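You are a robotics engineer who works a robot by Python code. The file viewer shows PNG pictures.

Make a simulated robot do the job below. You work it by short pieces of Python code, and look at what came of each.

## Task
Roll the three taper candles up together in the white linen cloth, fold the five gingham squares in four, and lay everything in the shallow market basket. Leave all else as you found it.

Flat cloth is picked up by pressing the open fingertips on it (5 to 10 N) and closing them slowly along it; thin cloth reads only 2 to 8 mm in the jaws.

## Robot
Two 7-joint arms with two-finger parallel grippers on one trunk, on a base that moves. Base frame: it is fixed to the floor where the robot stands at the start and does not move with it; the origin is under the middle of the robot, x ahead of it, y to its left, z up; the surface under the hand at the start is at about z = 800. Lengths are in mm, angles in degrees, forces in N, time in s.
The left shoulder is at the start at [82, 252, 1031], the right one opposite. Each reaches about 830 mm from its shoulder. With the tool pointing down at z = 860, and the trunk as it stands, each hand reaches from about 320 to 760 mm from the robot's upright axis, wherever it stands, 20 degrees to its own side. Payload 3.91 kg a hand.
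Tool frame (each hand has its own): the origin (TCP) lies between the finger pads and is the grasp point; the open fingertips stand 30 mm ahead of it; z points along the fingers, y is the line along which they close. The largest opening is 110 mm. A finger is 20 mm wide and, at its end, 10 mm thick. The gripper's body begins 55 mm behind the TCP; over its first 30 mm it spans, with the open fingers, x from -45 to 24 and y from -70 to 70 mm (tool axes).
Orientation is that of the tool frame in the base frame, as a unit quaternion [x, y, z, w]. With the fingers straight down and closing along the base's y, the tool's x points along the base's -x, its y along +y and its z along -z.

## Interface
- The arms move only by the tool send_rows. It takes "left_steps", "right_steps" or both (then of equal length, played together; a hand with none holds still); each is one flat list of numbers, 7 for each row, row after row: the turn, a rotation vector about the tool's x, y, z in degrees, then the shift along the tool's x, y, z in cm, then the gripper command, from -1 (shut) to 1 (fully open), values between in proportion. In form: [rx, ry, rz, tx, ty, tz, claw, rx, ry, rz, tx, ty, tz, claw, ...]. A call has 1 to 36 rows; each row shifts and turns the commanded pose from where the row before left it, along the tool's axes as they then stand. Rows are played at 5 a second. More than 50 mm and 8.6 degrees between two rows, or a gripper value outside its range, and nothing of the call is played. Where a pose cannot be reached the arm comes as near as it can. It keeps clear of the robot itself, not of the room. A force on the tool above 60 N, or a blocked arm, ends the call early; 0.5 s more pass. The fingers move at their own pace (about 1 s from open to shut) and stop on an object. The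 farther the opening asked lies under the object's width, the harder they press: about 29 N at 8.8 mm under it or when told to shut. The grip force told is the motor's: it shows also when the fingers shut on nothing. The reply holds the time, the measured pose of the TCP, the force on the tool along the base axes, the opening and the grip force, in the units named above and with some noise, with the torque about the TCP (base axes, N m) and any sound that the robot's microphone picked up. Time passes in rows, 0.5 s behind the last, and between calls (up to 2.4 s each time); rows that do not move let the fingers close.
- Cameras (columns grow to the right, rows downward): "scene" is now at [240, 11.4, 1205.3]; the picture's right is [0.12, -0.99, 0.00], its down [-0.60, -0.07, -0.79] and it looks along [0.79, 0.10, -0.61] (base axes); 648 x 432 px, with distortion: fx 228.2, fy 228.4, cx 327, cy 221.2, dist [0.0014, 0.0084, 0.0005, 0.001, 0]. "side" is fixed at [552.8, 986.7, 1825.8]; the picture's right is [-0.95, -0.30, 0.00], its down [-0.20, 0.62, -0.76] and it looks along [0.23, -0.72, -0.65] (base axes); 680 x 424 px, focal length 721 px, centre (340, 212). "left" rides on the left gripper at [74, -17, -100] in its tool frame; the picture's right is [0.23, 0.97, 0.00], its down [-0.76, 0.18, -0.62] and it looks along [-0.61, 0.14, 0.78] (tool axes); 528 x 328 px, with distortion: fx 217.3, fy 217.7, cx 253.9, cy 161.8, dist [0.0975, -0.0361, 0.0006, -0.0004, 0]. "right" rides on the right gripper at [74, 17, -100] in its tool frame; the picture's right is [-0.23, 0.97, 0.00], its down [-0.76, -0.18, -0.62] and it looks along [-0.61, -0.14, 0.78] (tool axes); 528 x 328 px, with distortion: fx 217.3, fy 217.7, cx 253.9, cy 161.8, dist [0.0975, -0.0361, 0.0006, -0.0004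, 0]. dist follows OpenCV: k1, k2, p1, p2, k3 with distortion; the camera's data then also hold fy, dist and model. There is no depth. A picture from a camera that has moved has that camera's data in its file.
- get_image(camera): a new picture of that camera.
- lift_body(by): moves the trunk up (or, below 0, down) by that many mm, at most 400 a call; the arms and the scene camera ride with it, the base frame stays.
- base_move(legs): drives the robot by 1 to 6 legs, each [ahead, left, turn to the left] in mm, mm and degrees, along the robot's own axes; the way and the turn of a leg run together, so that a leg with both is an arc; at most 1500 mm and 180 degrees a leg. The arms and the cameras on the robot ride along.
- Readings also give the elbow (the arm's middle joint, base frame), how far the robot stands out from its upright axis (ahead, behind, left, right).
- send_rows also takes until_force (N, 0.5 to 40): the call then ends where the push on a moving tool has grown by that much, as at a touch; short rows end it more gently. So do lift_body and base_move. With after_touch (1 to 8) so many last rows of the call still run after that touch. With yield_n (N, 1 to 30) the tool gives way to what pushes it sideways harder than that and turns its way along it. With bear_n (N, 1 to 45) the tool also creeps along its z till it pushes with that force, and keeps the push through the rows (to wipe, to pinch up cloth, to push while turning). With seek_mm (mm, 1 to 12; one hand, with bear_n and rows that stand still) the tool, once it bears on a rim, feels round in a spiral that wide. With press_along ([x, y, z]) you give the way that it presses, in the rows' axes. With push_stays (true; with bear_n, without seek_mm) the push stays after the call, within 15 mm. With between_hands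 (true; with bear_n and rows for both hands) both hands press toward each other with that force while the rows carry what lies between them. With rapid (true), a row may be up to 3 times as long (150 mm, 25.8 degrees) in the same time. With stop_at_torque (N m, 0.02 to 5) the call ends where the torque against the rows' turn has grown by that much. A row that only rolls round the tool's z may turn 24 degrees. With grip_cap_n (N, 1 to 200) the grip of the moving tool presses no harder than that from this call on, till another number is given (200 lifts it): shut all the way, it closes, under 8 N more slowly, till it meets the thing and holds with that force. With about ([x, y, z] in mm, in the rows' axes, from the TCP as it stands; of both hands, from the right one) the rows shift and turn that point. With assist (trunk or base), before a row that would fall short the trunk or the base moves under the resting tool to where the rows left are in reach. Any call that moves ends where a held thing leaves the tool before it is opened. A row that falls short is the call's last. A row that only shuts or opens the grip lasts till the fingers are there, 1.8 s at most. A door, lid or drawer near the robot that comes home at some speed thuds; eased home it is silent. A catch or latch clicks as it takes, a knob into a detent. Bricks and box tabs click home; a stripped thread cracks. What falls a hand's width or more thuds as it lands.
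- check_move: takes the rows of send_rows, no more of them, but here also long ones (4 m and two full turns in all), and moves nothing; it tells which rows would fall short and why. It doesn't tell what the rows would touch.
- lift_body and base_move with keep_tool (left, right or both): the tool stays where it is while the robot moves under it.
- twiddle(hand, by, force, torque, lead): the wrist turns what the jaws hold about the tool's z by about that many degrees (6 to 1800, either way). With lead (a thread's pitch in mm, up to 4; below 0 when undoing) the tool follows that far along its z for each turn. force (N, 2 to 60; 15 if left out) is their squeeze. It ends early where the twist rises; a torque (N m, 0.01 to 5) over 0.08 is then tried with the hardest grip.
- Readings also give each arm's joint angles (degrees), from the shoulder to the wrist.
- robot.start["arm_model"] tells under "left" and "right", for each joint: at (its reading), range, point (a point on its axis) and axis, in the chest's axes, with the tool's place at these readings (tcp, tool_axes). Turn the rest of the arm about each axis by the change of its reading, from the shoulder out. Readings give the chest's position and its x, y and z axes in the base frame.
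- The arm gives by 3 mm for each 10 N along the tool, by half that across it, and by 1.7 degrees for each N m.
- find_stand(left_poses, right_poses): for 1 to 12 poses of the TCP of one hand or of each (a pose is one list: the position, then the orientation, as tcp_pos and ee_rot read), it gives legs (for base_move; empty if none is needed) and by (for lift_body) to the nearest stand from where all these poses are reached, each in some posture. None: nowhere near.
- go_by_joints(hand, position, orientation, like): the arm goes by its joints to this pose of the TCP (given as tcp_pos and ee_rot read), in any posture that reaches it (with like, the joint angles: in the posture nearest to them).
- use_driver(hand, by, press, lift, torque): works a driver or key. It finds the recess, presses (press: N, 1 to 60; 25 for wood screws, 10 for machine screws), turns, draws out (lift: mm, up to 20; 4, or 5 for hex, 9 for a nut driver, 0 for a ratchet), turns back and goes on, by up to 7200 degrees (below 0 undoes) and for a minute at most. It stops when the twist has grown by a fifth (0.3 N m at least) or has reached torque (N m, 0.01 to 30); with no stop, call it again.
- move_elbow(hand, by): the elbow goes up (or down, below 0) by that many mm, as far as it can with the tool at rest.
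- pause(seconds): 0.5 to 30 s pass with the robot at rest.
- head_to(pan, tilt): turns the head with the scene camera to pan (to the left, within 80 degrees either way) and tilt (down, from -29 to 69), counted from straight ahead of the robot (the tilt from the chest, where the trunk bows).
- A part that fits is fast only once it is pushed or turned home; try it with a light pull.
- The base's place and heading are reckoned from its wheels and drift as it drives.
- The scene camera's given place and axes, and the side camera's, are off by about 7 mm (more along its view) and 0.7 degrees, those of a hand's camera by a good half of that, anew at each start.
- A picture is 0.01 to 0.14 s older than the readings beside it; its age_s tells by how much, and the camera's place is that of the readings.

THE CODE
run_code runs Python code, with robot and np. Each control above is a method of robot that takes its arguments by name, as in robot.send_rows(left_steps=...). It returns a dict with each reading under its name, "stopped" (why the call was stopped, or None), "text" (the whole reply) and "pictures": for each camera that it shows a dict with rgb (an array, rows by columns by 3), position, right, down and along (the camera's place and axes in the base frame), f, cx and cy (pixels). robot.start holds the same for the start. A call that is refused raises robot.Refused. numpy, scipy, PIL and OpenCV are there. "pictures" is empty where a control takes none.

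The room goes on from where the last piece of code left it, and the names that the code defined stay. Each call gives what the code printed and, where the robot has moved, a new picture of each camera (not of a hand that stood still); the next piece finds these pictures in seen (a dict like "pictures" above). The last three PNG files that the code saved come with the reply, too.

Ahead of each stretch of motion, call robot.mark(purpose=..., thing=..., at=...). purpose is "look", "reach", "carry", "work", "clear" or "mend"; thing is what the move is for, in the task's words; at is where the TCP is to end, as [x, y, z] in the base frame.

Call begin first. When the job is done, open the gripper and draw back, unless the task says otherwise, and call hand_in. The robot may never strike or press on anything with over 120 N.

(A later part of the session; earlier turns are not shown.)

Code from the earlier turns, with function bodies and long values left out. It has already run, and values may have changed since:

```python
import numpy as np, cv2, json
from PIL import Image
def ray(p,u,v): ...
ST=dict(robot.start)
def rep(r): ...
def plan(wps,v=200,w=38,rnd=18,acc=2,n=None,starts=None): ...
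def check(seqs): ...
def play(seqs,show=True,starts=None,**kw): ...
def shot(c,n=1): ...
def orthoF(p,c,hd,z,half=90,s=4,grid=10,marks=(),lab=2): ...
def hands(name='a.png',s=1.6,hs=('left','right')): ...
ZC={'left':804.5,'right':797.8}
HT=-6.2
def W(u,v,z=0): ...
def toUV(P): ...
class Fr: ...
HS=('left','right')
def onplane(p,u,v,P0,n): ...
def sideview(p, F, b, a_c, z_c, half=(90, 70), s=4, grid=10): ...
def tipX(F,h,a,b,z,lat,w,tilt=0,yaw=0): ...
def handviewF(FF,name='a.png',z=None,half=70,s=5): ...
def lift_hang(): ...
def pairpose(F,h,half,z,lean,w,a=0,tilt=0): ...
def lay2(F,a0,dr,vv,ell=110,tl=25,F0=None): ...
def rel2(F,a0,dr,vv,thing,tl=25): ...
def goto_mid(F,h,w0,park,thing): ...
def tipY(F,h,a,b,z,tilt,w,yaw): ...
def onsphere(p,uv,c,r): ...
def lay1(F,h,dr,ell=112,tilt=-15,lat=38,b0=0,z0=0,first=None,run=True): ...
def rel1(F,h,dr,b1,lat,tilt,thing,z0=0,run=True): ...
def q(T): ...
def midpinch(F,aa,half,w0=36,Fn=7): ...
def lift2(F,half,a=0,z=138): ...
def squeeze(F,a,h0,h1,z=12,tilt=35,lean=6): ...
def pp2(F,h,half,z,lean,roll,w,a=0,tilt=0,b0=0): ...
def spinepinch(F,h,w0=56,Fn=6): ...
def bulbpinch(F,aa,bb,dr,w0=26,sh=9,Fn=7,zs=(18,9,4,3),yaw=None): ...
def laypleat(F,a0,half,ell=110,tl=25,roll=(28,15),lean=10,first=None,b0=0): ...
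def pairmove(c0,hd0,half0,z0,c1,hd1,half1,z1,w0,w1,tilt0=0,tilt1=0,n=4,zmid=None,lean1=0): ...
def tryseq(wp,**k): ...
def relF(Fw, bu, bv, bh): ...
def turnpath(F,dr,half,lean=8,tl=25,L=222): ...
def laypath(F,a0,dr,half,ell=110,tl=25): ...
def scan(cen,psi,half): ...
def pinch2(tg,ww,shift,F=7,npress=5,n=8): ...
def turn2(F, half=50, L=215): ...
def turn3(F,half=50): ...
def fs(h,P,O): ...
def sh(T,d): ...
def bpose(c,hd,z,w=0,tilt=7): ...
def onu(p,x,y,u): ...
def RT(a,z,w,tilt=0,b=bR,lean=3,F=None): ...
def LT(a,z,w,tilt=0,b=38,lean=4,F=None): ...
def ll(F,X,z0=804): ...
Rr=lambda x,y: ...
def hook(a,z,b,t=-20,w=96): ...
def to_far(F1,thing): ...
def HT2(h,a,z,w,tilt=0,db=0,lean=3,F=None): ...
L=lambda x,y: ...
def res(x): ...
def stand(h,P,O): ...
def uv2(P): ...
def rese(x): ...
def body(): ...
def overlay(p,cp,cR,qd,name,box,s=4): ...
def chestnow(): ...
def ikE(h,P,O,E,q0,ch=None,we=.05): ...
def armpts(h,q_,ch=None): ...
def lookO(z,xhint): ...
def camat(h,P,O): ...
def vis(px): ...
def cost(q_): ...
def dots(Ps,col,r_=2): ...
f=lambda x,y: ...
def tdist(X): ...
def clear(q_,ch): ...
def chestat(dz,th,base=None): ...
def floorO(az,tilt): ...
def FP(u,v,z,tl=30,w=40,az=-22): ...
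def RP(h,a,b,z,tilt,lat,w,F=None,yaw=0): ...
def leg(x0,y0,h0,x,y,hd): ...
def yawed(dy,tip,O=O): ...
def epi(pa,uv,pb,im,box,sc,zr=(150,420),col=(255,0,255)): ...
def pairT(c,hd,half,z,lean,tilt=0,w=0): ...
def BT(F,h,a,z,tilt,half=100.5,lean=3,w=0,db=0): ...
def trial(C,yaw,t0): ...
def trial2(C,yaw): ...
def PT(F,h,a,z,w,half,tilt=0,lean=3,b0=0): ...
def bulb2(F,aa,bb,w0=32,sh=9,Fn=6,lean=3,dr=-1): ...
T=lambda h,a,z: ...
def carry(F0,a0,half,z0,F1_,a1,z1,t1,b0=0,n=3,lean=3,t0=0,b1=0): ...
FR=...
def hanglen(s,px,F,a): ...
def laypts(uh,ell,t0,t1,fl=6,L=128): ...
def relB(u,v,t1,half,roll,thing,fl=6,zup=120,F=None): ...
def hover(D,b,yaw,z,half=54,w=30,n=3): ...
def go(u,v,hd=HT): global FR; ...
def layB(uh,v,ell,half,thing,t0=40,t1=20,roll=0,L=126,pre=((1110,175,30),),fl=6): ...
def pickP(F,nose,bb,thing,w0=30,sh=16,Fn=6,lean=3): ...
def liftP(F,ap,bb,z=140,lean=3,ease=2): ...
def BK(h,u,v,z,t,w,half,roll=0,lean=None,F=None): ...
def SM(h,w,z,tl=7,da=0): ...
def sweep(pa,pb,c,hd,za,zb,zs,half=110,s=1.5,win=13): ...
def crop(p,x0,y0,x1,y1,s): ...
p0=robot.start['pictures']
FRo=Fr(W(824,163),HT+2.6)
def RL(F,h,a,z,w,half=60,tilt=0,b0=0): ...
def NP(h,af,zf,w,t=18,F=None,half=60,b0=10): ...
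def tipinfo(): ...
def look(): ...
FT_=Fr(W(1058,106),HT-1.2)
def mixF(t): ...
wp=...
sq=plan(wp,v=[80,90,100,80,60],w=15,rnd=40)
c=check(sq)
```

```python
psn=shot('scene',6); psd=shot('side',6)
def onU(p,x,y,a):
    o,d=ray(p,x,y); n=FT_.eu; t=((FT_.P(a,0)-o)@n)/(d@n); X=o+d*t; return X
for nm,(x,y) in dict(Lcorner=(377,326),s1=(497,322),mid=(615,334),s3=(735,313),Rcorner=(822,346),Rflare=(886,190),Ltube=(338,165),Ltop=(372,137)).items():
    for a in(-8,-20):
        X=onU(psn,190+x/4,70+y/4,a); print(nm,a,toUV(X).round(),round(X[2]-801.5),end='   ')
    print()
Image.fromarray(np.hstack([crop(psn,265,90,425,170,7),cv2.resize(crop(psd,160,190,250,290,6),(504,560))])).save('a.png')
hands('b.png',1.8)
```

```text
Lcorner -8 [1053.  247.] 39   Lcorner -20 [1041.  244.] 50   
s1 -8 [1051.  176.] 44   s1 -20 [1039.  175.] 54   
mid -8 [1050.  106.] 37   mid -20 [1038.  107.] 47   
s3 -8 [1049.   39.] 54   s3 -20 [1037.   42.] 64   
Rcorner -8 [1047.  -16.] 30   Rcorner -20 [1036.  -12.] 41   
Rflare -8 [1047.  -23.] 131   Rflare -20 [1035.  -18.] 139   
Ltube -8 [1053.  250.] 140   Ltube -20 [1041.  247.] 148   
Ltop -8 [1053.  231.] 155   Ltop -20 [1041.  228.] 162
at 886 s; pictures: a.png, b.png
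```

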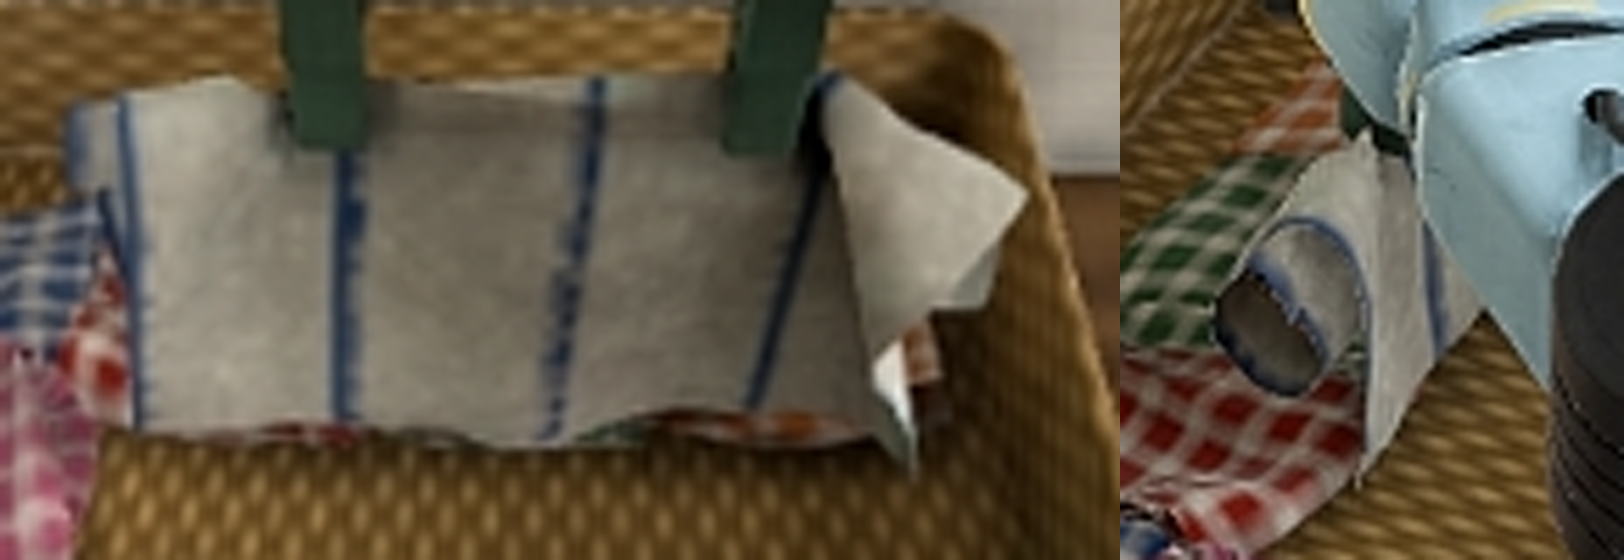

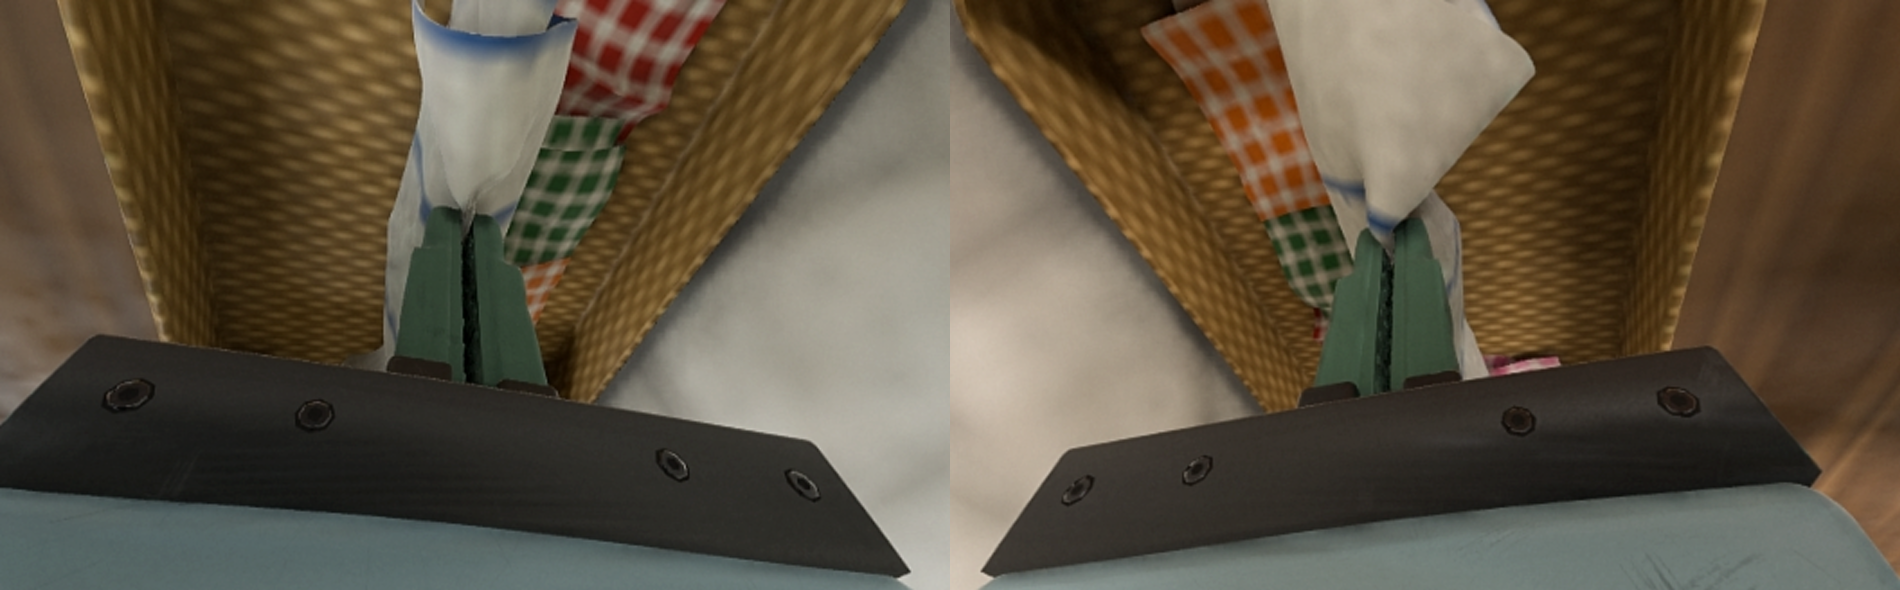

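```python
pts=[(13,106),(6,96),(-12,85),(-29,73),(-42,60),(-52,49)]
wp={h:[NP(h,a,z,0,9,F=FT_,half=59.2) for a,z in pts] for h in HS}
sq=plan(wp,v=[55,50,50,45,35,25],w=15,rnd=10)
for h in HS: sq[h]+= [sq[h][-1]]*2
c=check(sq); print(c[:600],len(sq['left']))
def look2():
    hands('a.png',1.8)
    psn=shot('scene',4); psd=shot('side',4)
    Image.fromarray(np.hstack([crop(psn,190,70,440,220,4),crop(psd,50,130,340,380,2.4)[:600]])).save('b.png')
if 'every row' in c:
    r=play(sq); look2()
```

```text
every row is in reach 17
t=890.0 stop=None
  l [1016.5, 67.4, 883.2] w=2.6 gf=28.9 F=[-0.6, -0.1, -0.4] T=[0.01, -0.12, 0.0]
  r [1001.0, -50.7, 876.9] w=2.4 gf=28.6 F=[-0.2, -0.3, -0.3] T=[0.07, -0.03, 0.01]
  left_mean force: [-0.51, -0.18, -0.39]
  right_mean force: [-0.28, -0.32, -0.1]
  left joints allow a turn about the tool's z of: [140.0, -200.0]
  right joints allow a turn about the tool's z of: [200.0, -140.0]
  stops so far: 2
at 890 s; pictures: scene, right, left, side, a.png, b.png
```

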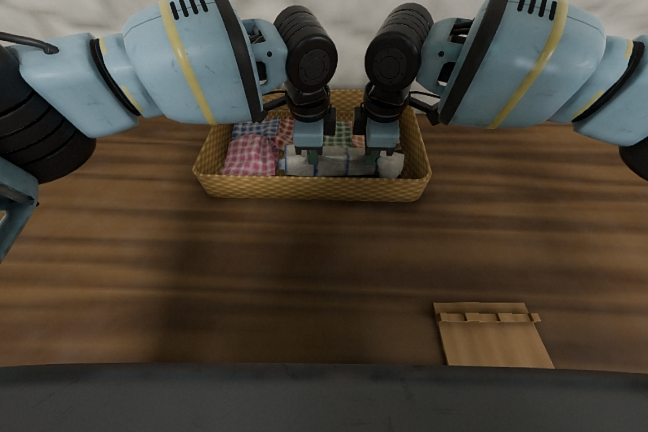

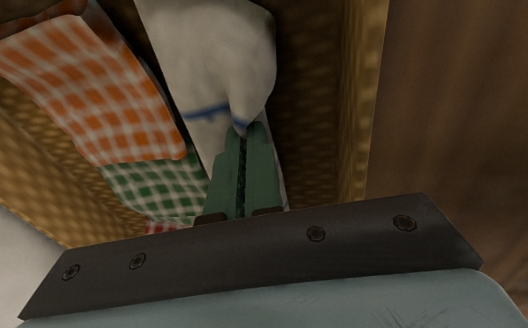

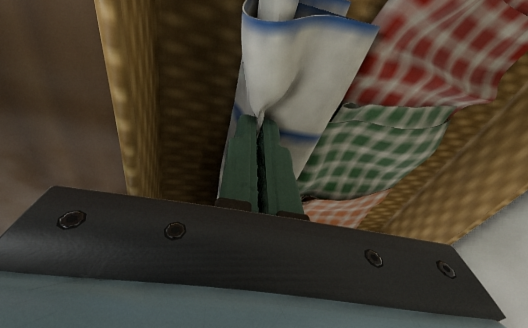

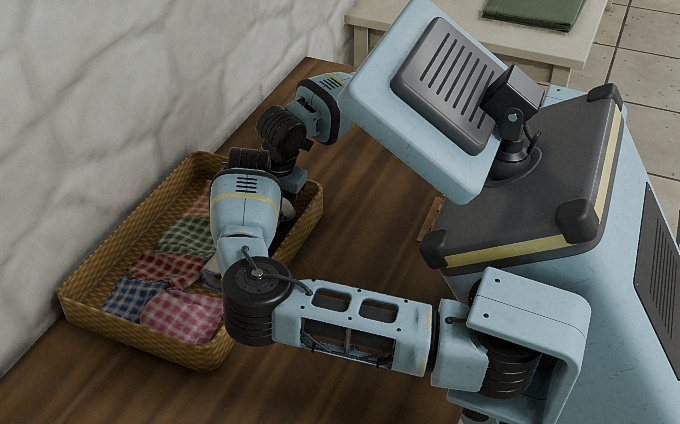

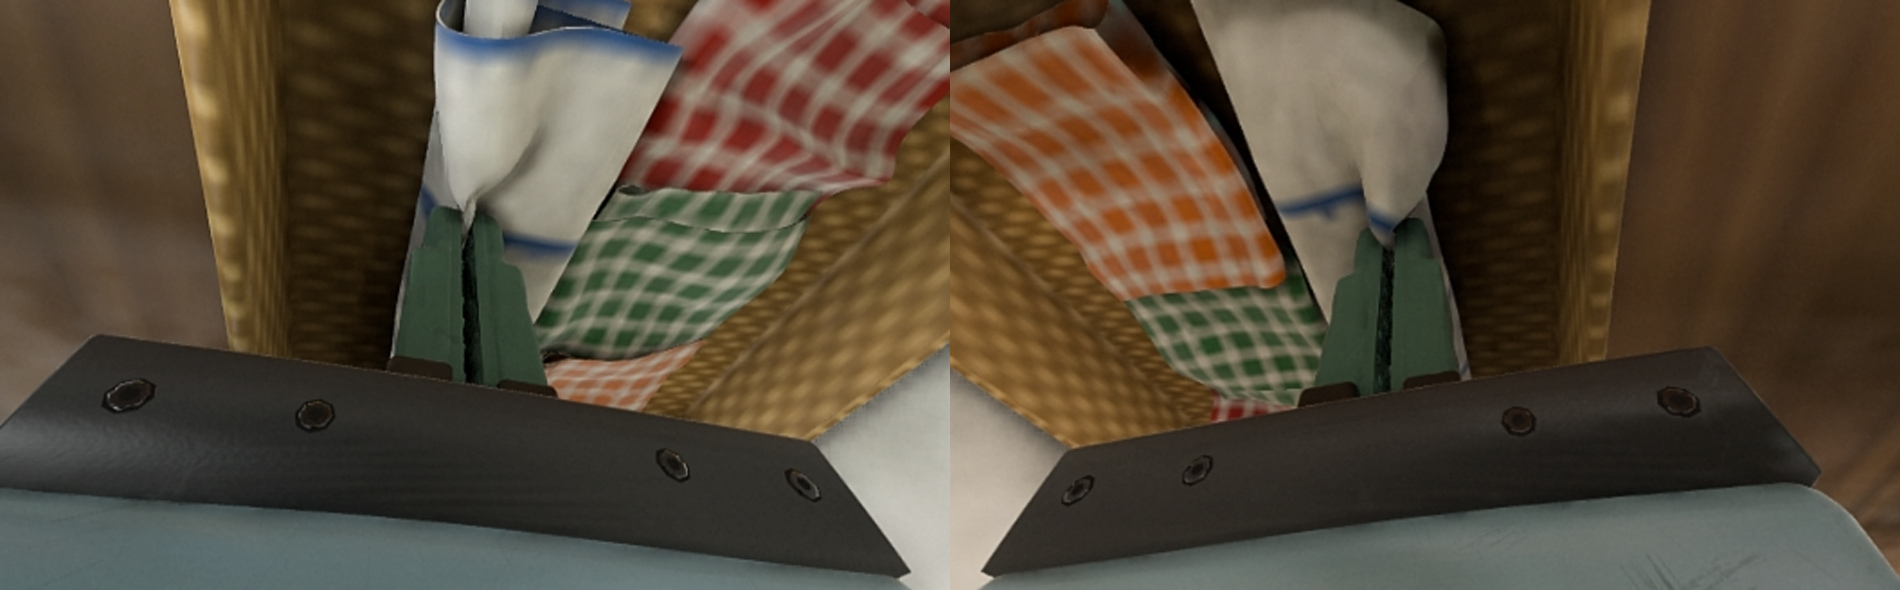

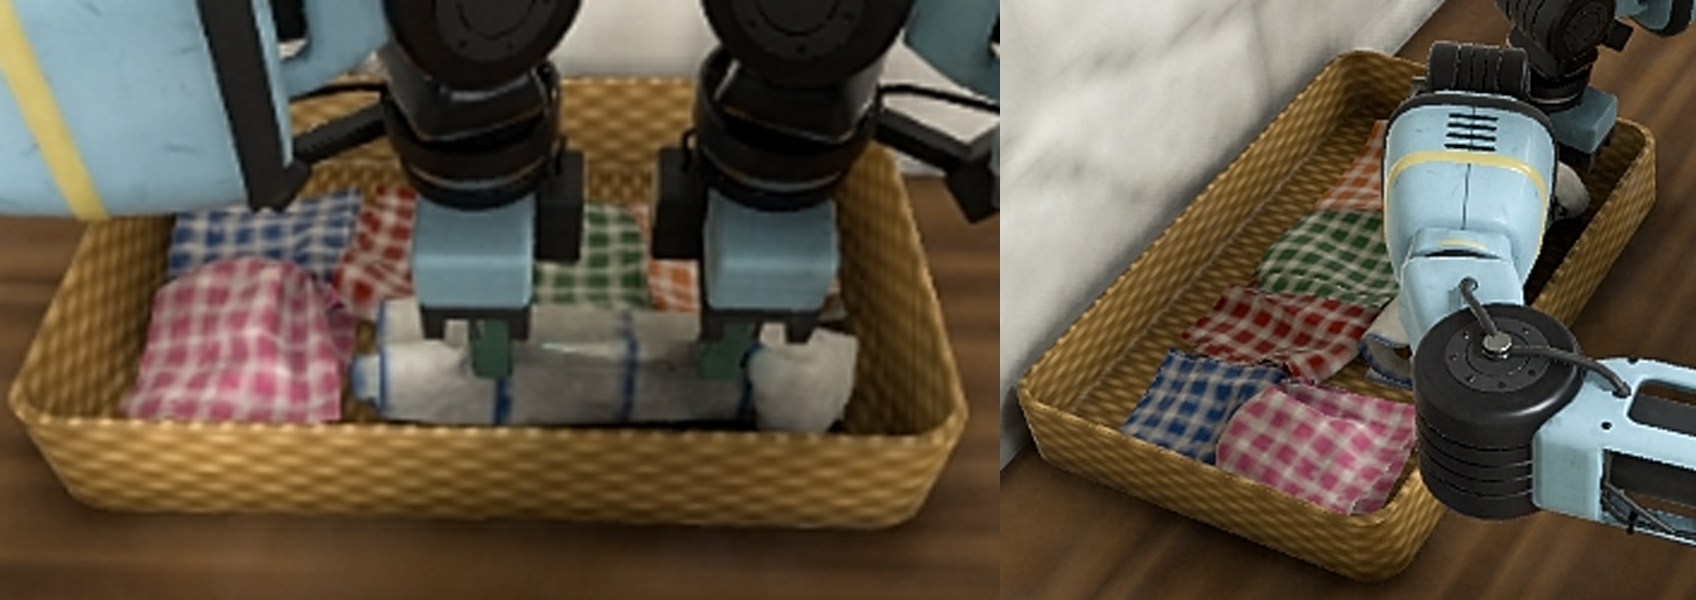

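```python
def CP(h,a,z,w,t=9,half=59.2): return pp2(FT_,h,half,z,0,0,w,a=a,tilt=t,b0=10)
rel=[(-52,48,0),(-52,48,12),(-52,49,20),(-52,53,26),(-53,63,30),(-54,80,30),(-55,104,34),(-57,128,40),(-60,142,44)]
sq={h:[CP(h,a,z,w) for a,z,w in rel] for h in HS}
c=check(sq); print(c[:600])
if 'every row' in c:
    robot.mark(purpose='clear',thing='linen roll with the candles',at=sq['right'][-1][0].round().tolist())
    r=play(sq,grip_cap_n=200); look2()
```

```text
every row is in reach
t=892.6 stop=None
  l [1007.4, 68.7, 976.2] w=44.5 gf=0.1 F=[-1.3, -0.1, -0.4] T=[0.0, -0.19, 0.0]
  r [992.8, -49.2, 970.2] w=44.5 gf=0.1 F=[-0.2, 0.1, -0.1] T=[0.0, -0.02, -0.02]
  left joints allow a turn about the tool's z of: [140.0, -200.0]
  right joints allow a turn about the tool's z of: [200.0, -140.0]
  stops so far: 2
at 893 s; pictures: scene, right, left, side, a.png, b.png
```

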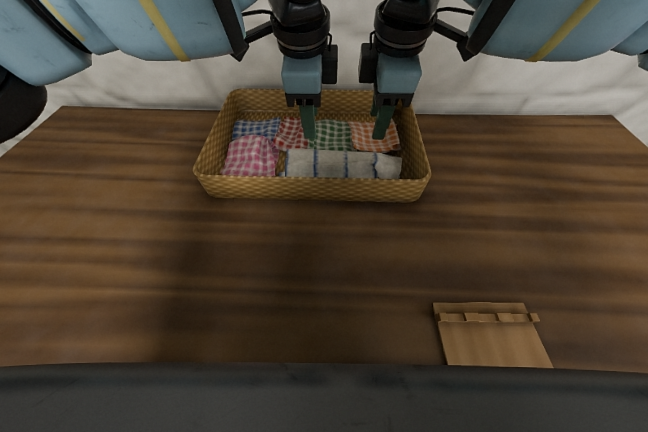

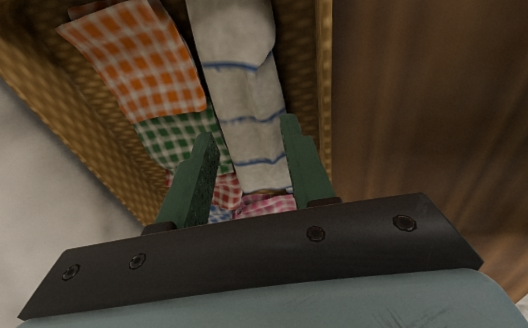

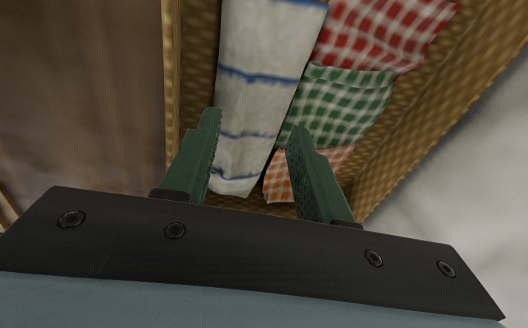

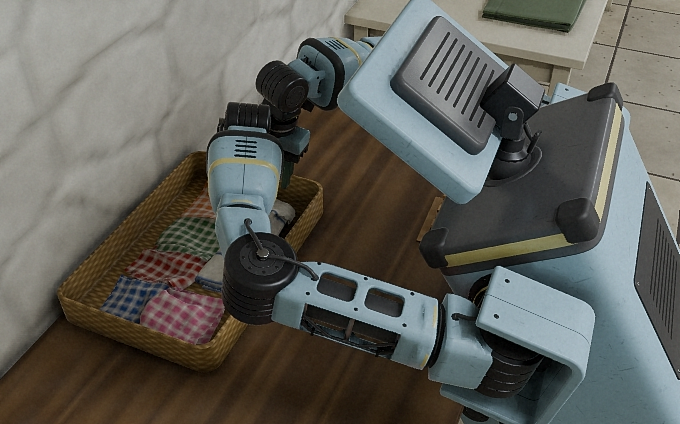

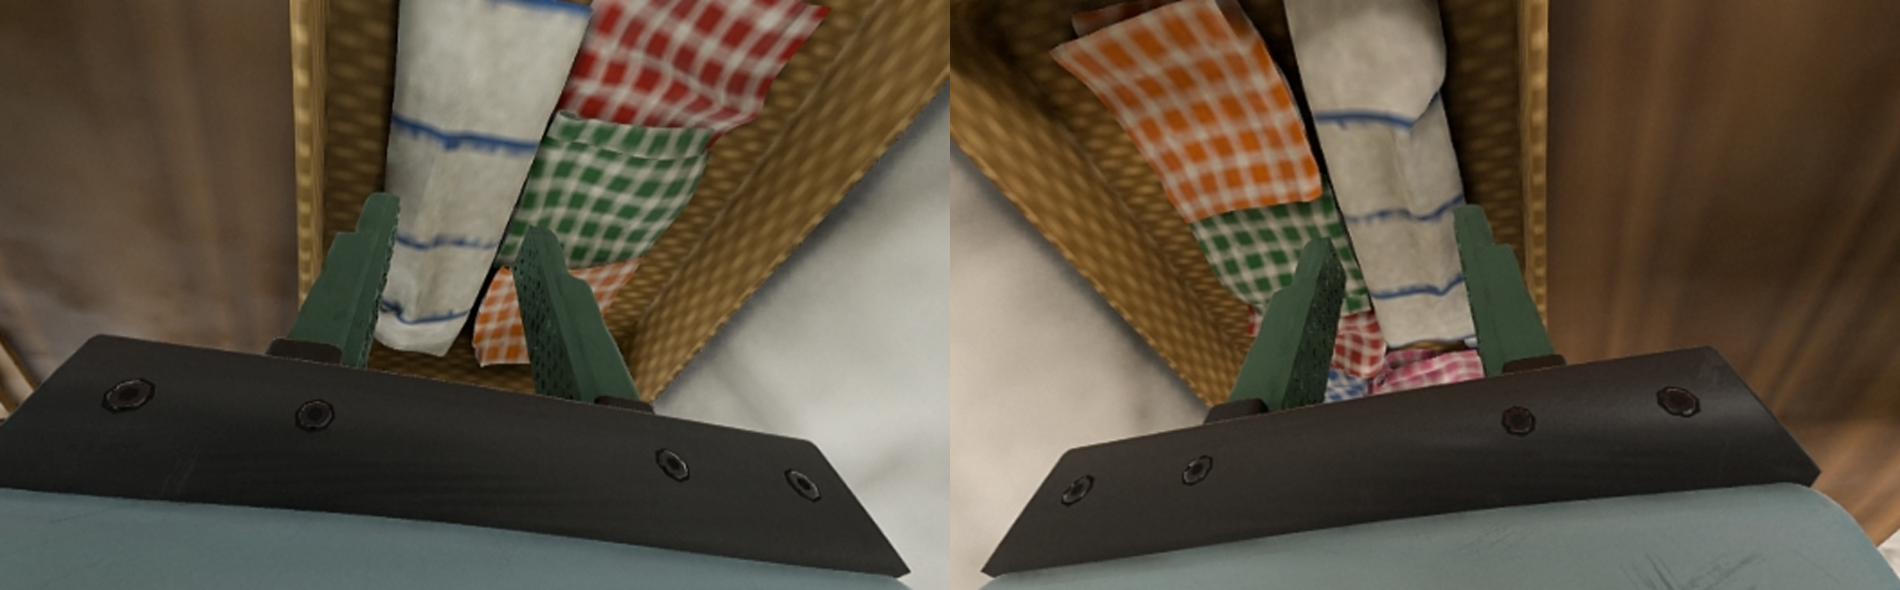

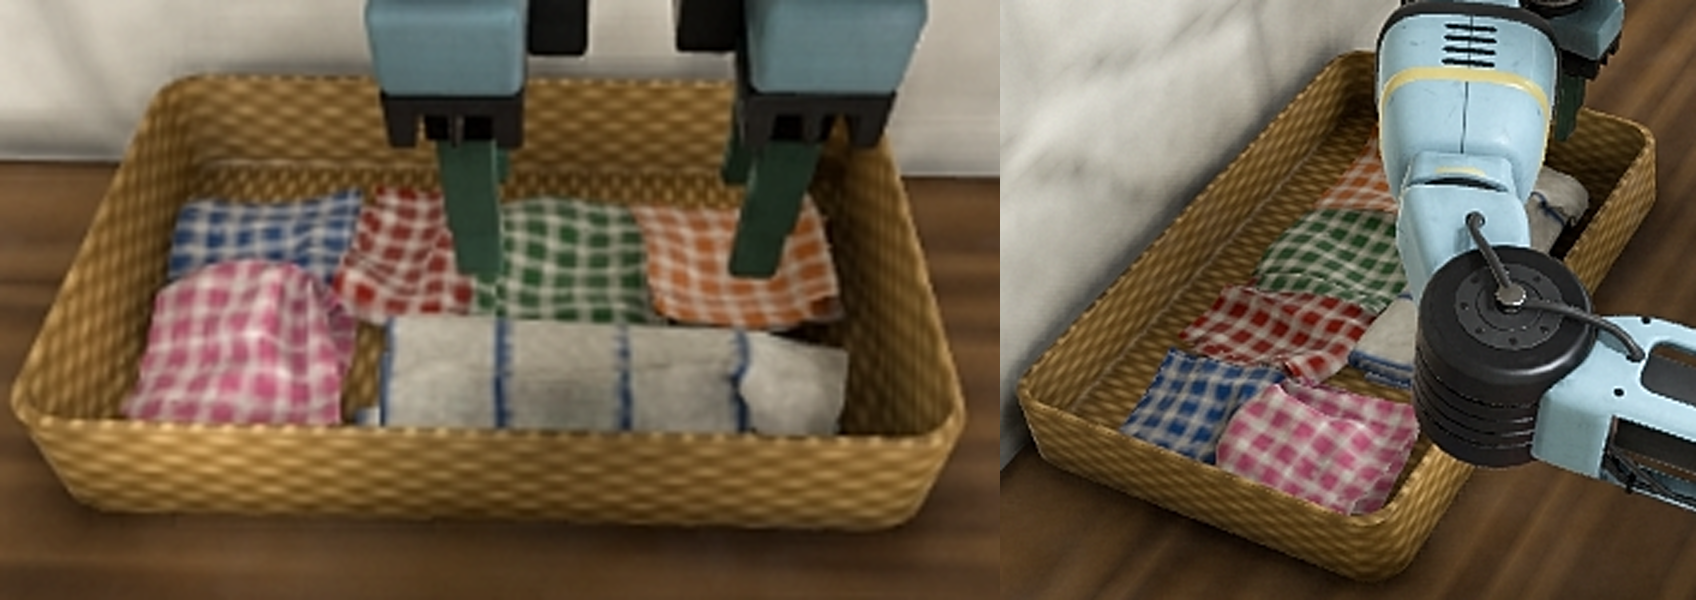

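```python
ps={k:shot(k,8) for k in ('left','right','scene','side')}
c=W(1090,160)
Image.fromarray(np.vstack([np.hstack([orthoF(ps[k],c,HT,ZC[k]+zz,(160,235),2,20,lab=2) for k in HS]) for zz in (20,)])).save('a.png')
Image.fromarray(np.hstack([crop(ps['left'],170,0,470,215,3.2),crop(ps['right'],40,0,340,215,3.2)])).save('b.png')
Image.fromarray(np.hstack([crop(ps['scene'],205,105,425,195,6),cv2.resize(crop(ps['side'],170,230,260,320,6),(540,540))])).save('c.png')
```

```text
at 893 s; pictures: a.png, b.png, c.png
```

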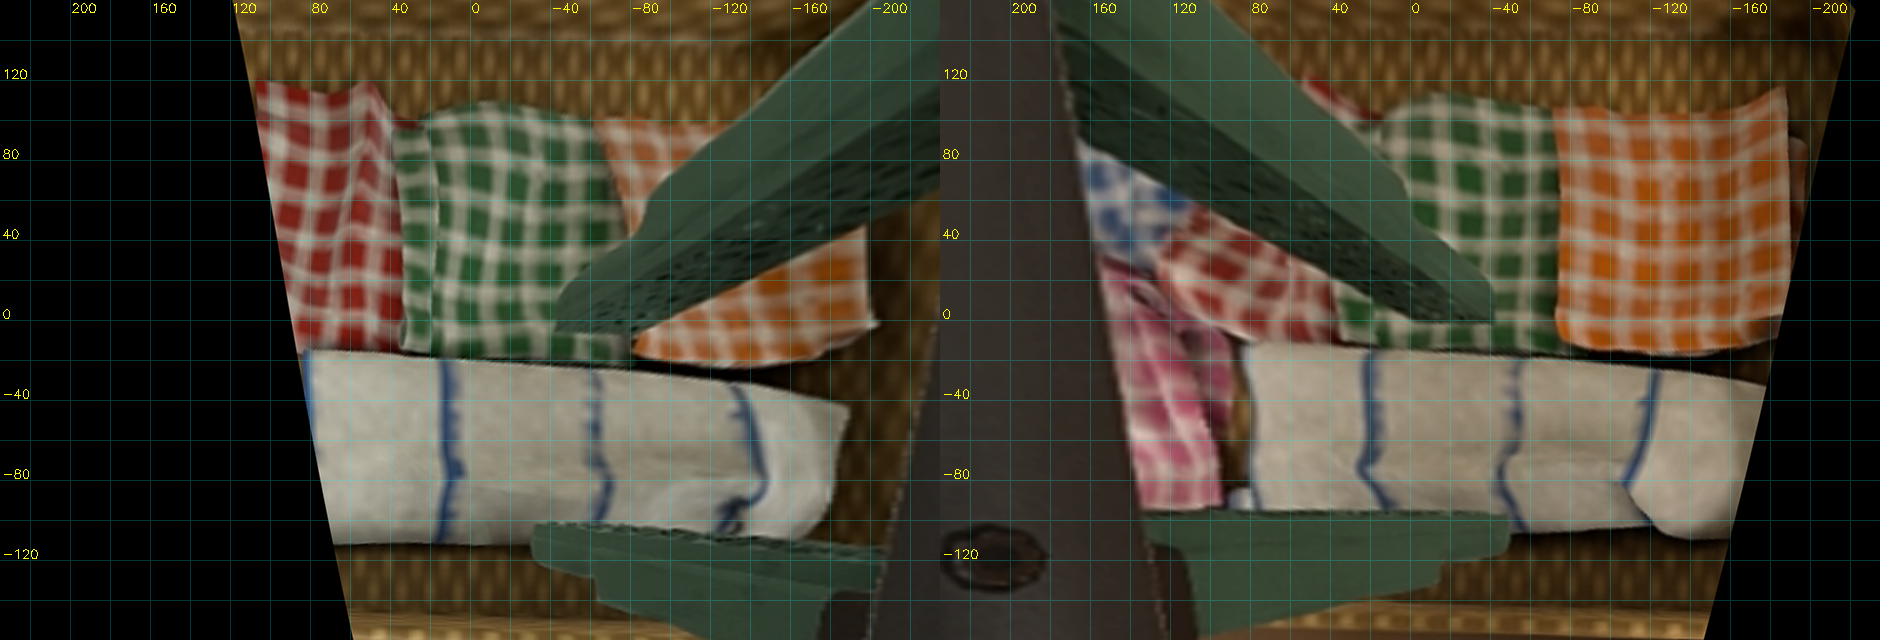

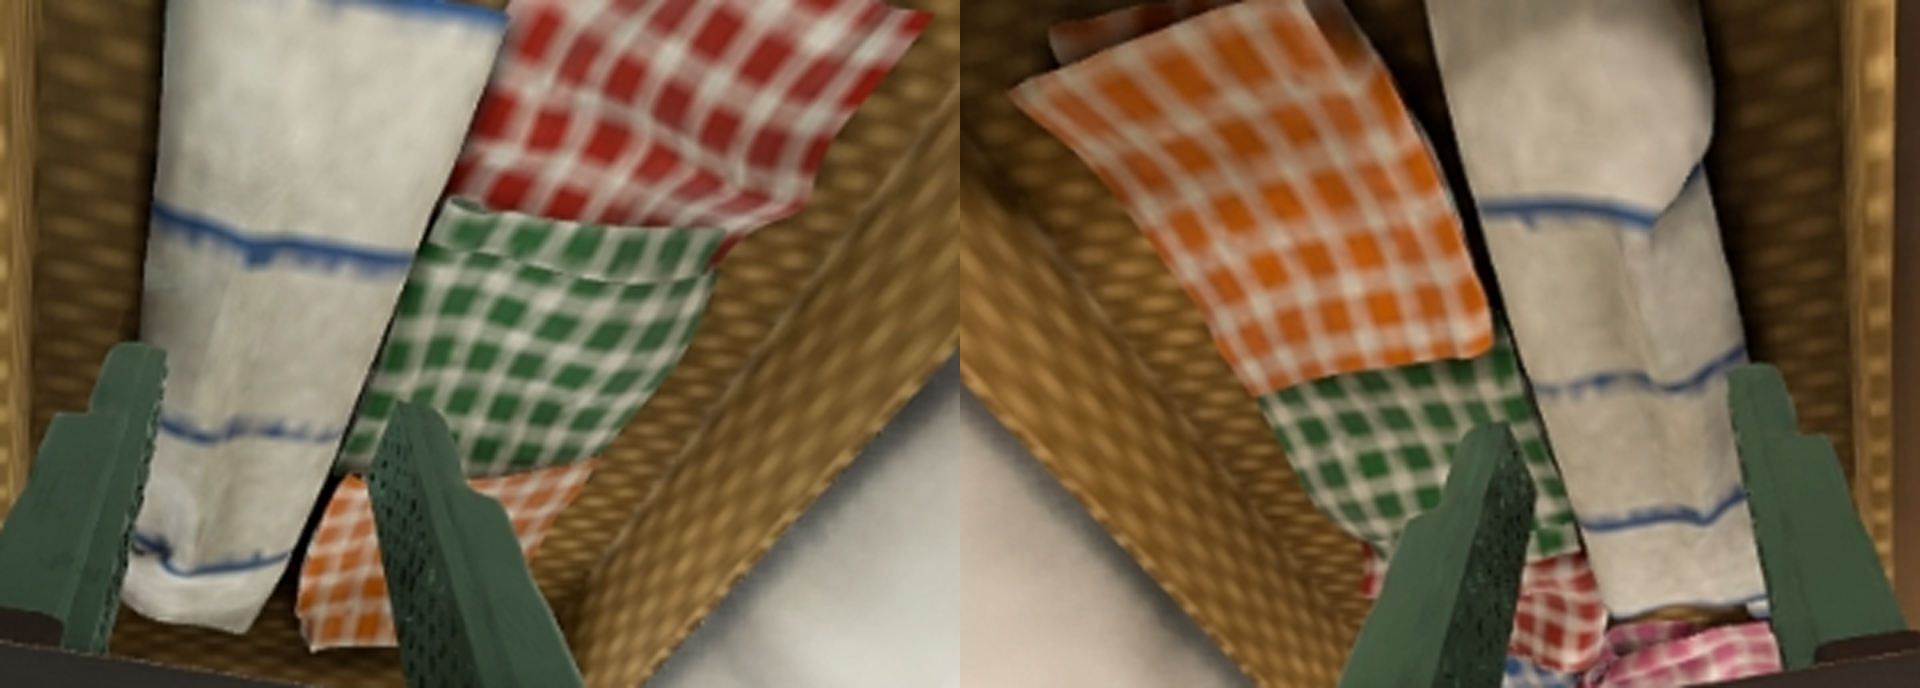

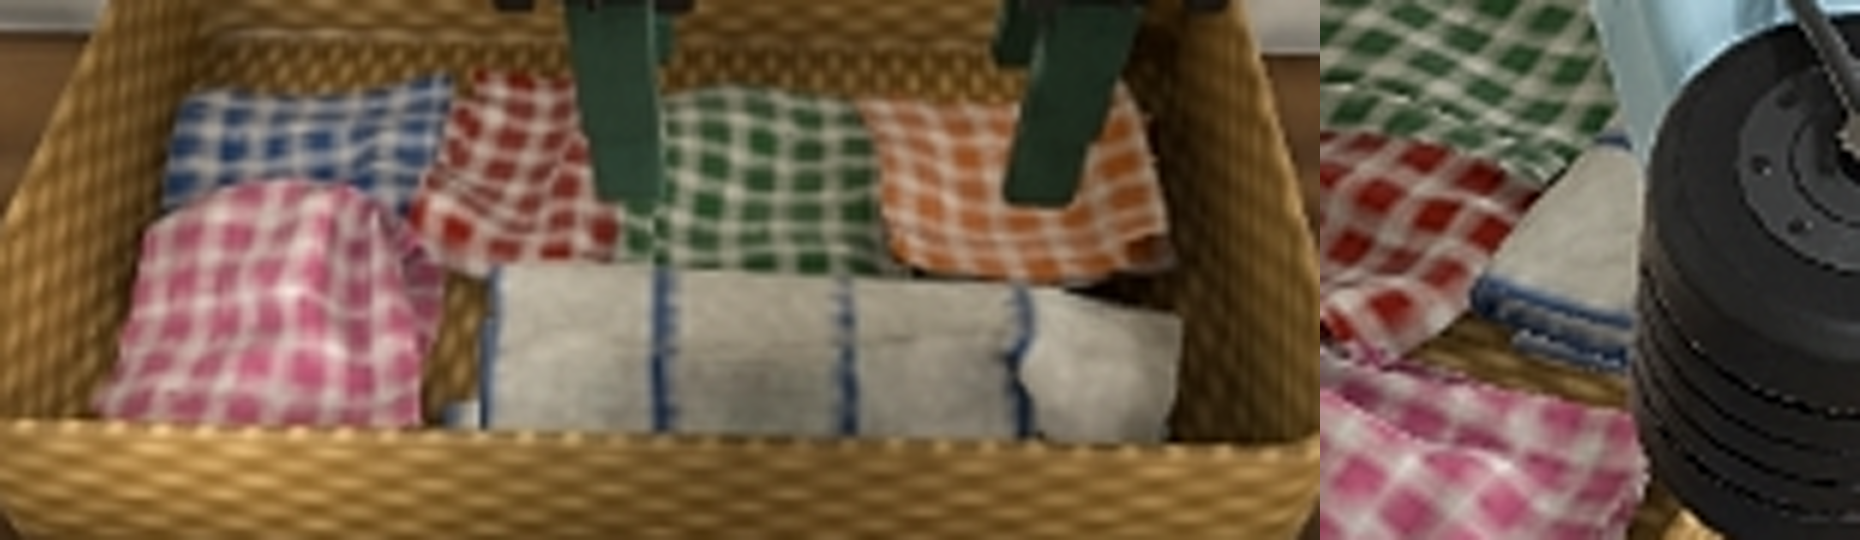

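```python
def HP(h,a,b,z,w,t): return pp2(FR,h,b,z,0,0,w,a=a,tilt=t)
wp={h:[HP(h,520,130,175,80,6),HP(h,400,290,200,110,0)] for h in HS}
sq=plan(wp,v=[170,200],rnd=40); c=check(sq); print(c[:600],len(sq['left']))
if 'every row' in c:
    robot.mark(purpose='clear',thing='market basket',at=sq['right'][-1][0].round().tolist())
    r=play(sq)
    psn=shot('scene',8); psd=shot('side',8)
    Image.fromarray(crop(psn,185,80,445,215,7)).save('a.png')
    Image.fromarray(np.hstack([crop(psd,45,135,345,385,3.2),crop(p0['side'],45,135,345,385,3.2)])).save('b.png')
```

```text
every row is in reach 10
t=895.1 stop=None
  l [851.2, 339.2, 1035.7] w=109.4 gf=0.2 F=[-0.8, -0.2, -0.2] T=[0.03, -0.12, 0.0]
  r [786.7, -236.6, 1027.3] w=110.1 gf=0.0 F=[-0.1, 0.0, -0.1] T=[0.01, -0.01, 0.0]
  left joints allow a turn about the tool's z of: [140.0, -200.0]
  right joints allow a turn about the tool's z of: [200.0, -150.0]
  stops so far: 2
at 895 s; pictures: scene, right, left, side, a.png, b.png
```

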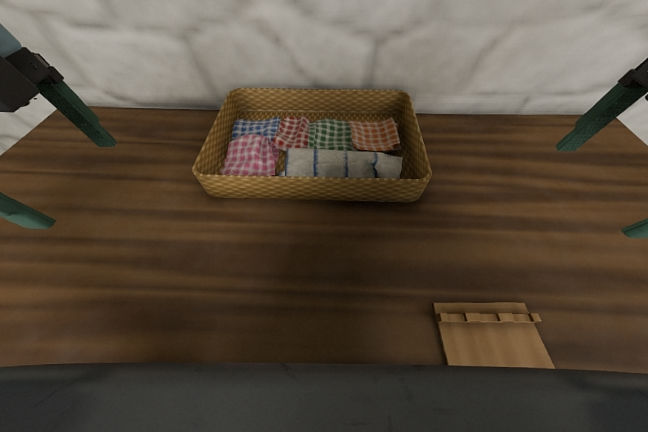

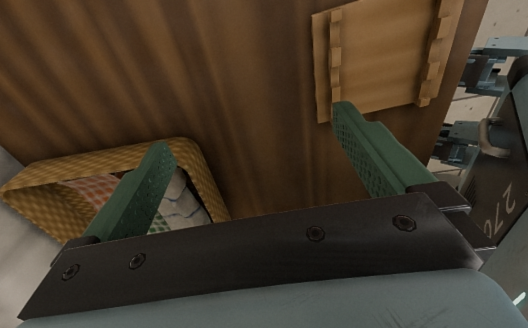

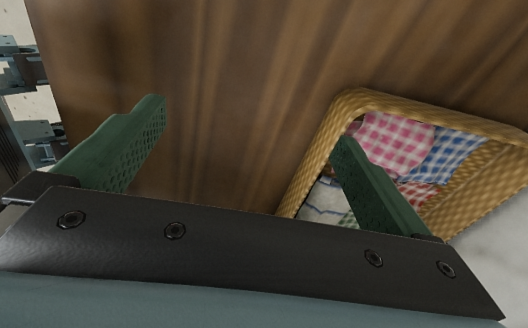

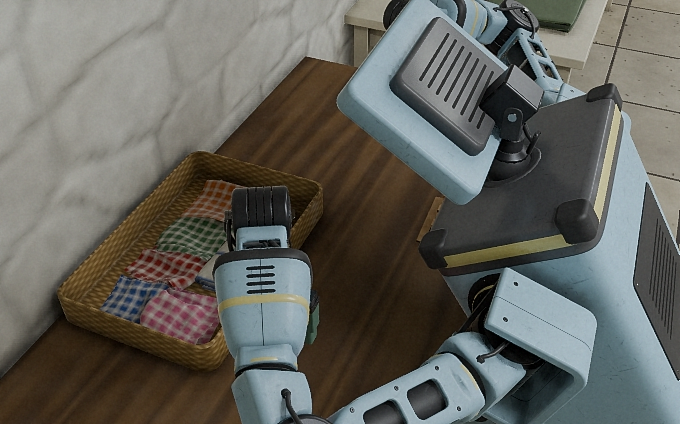

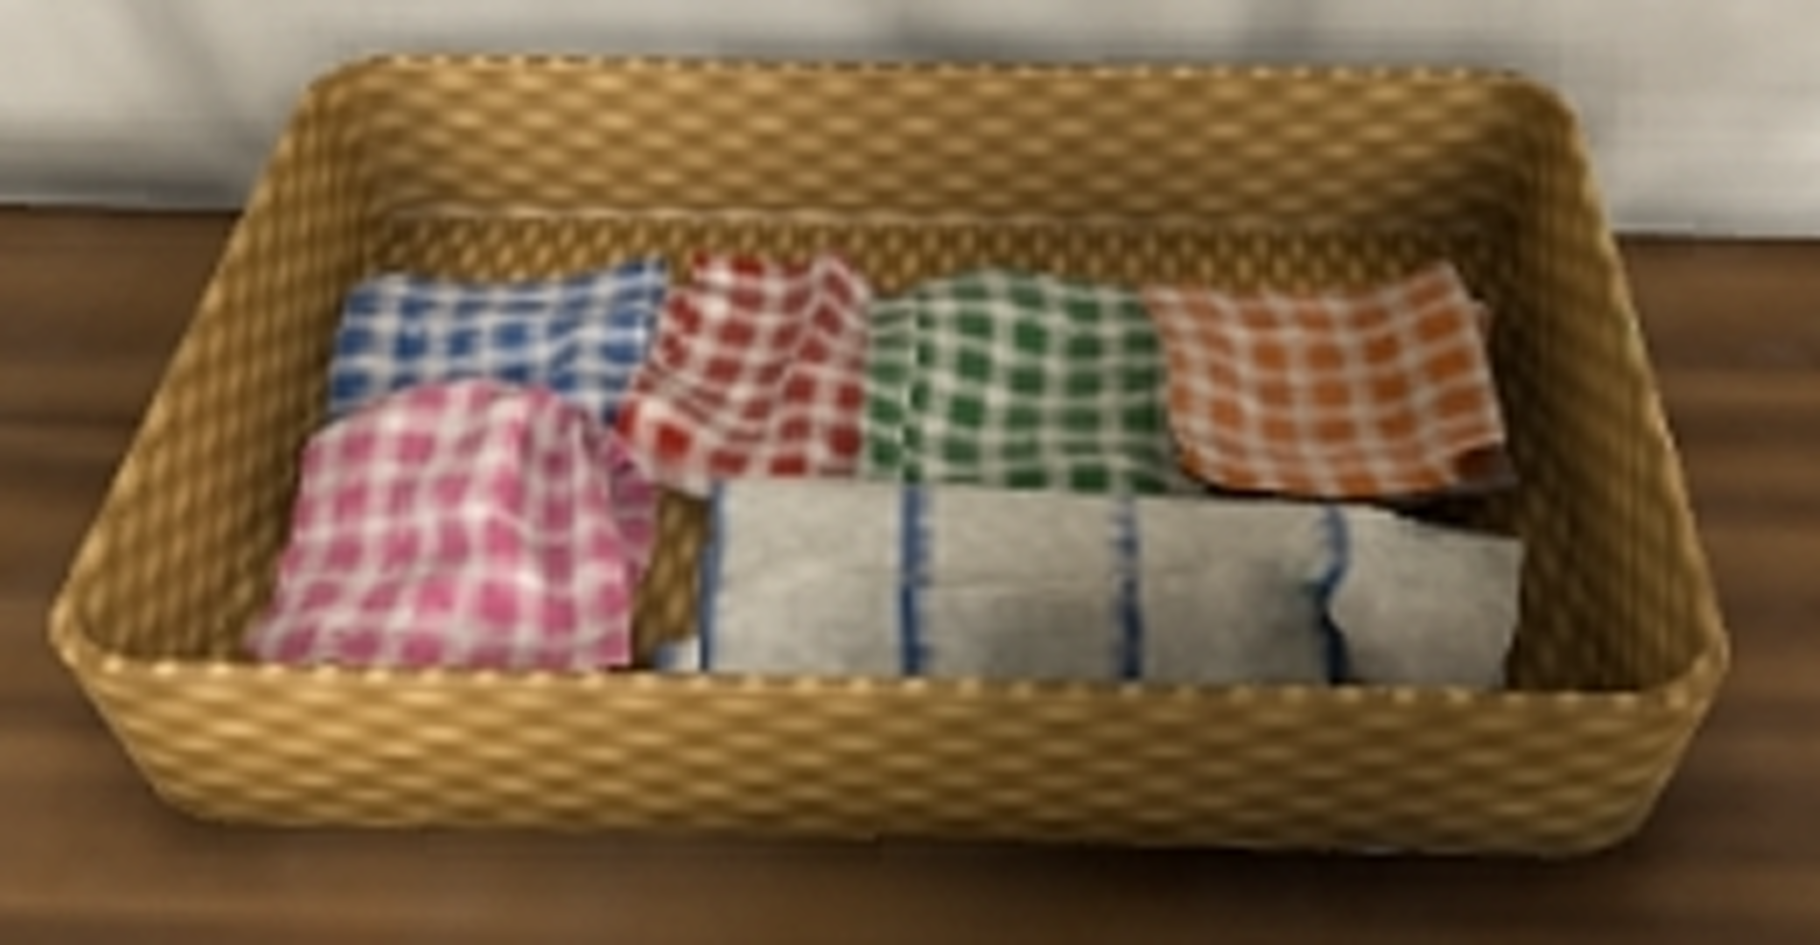

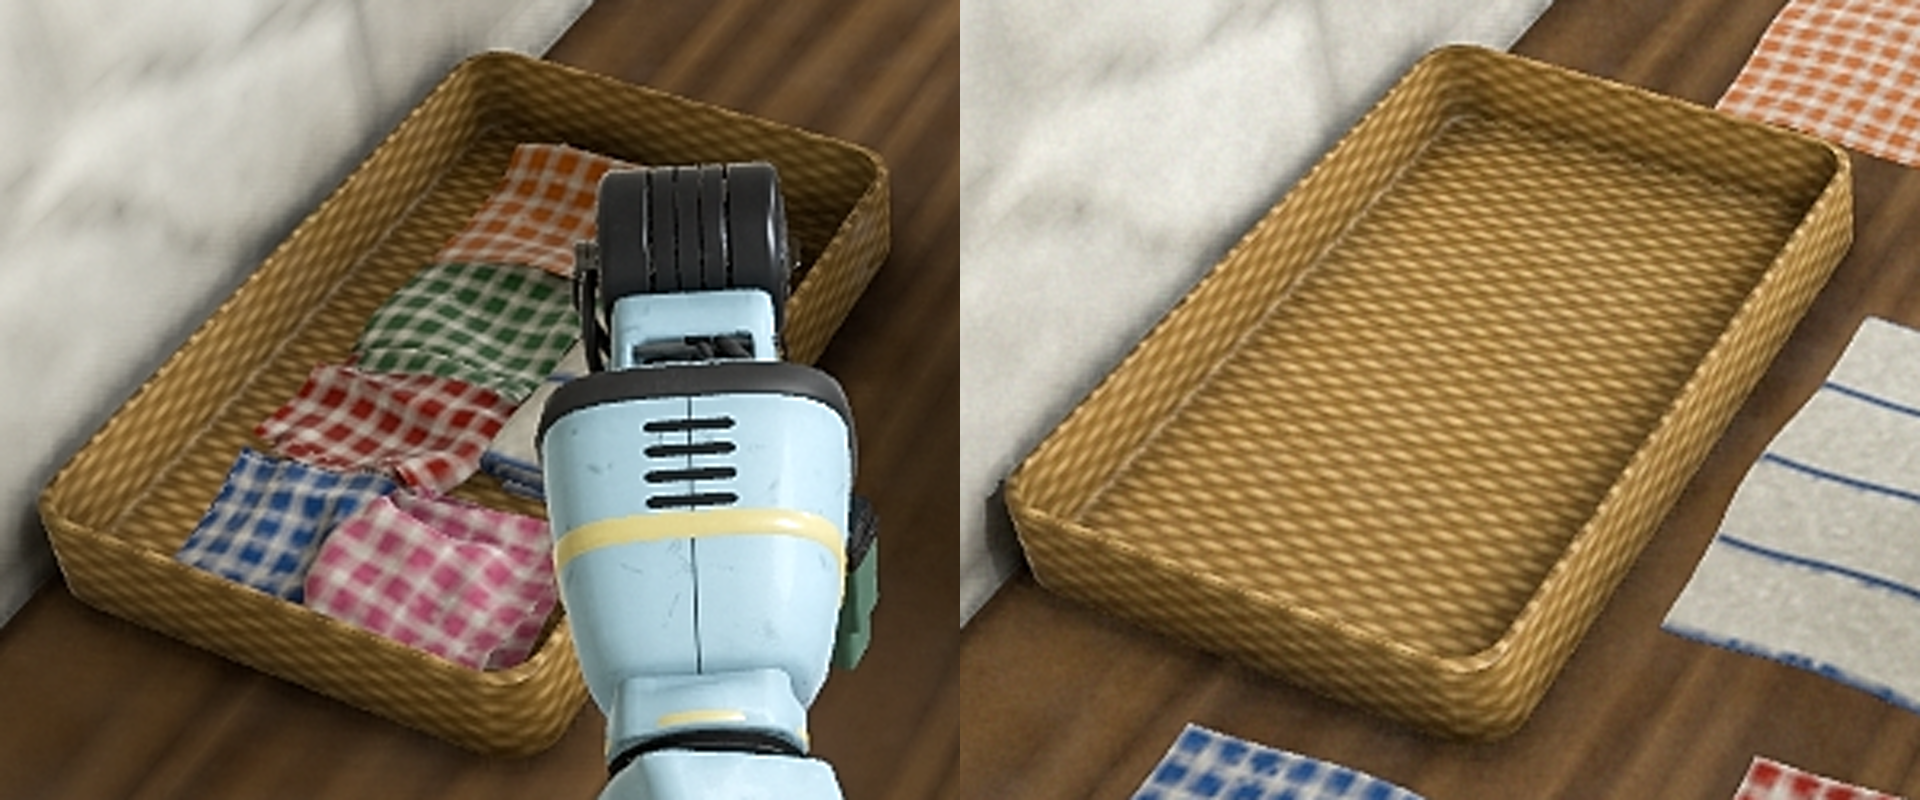

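Request:
hand_in()

```text
Handed in.
```

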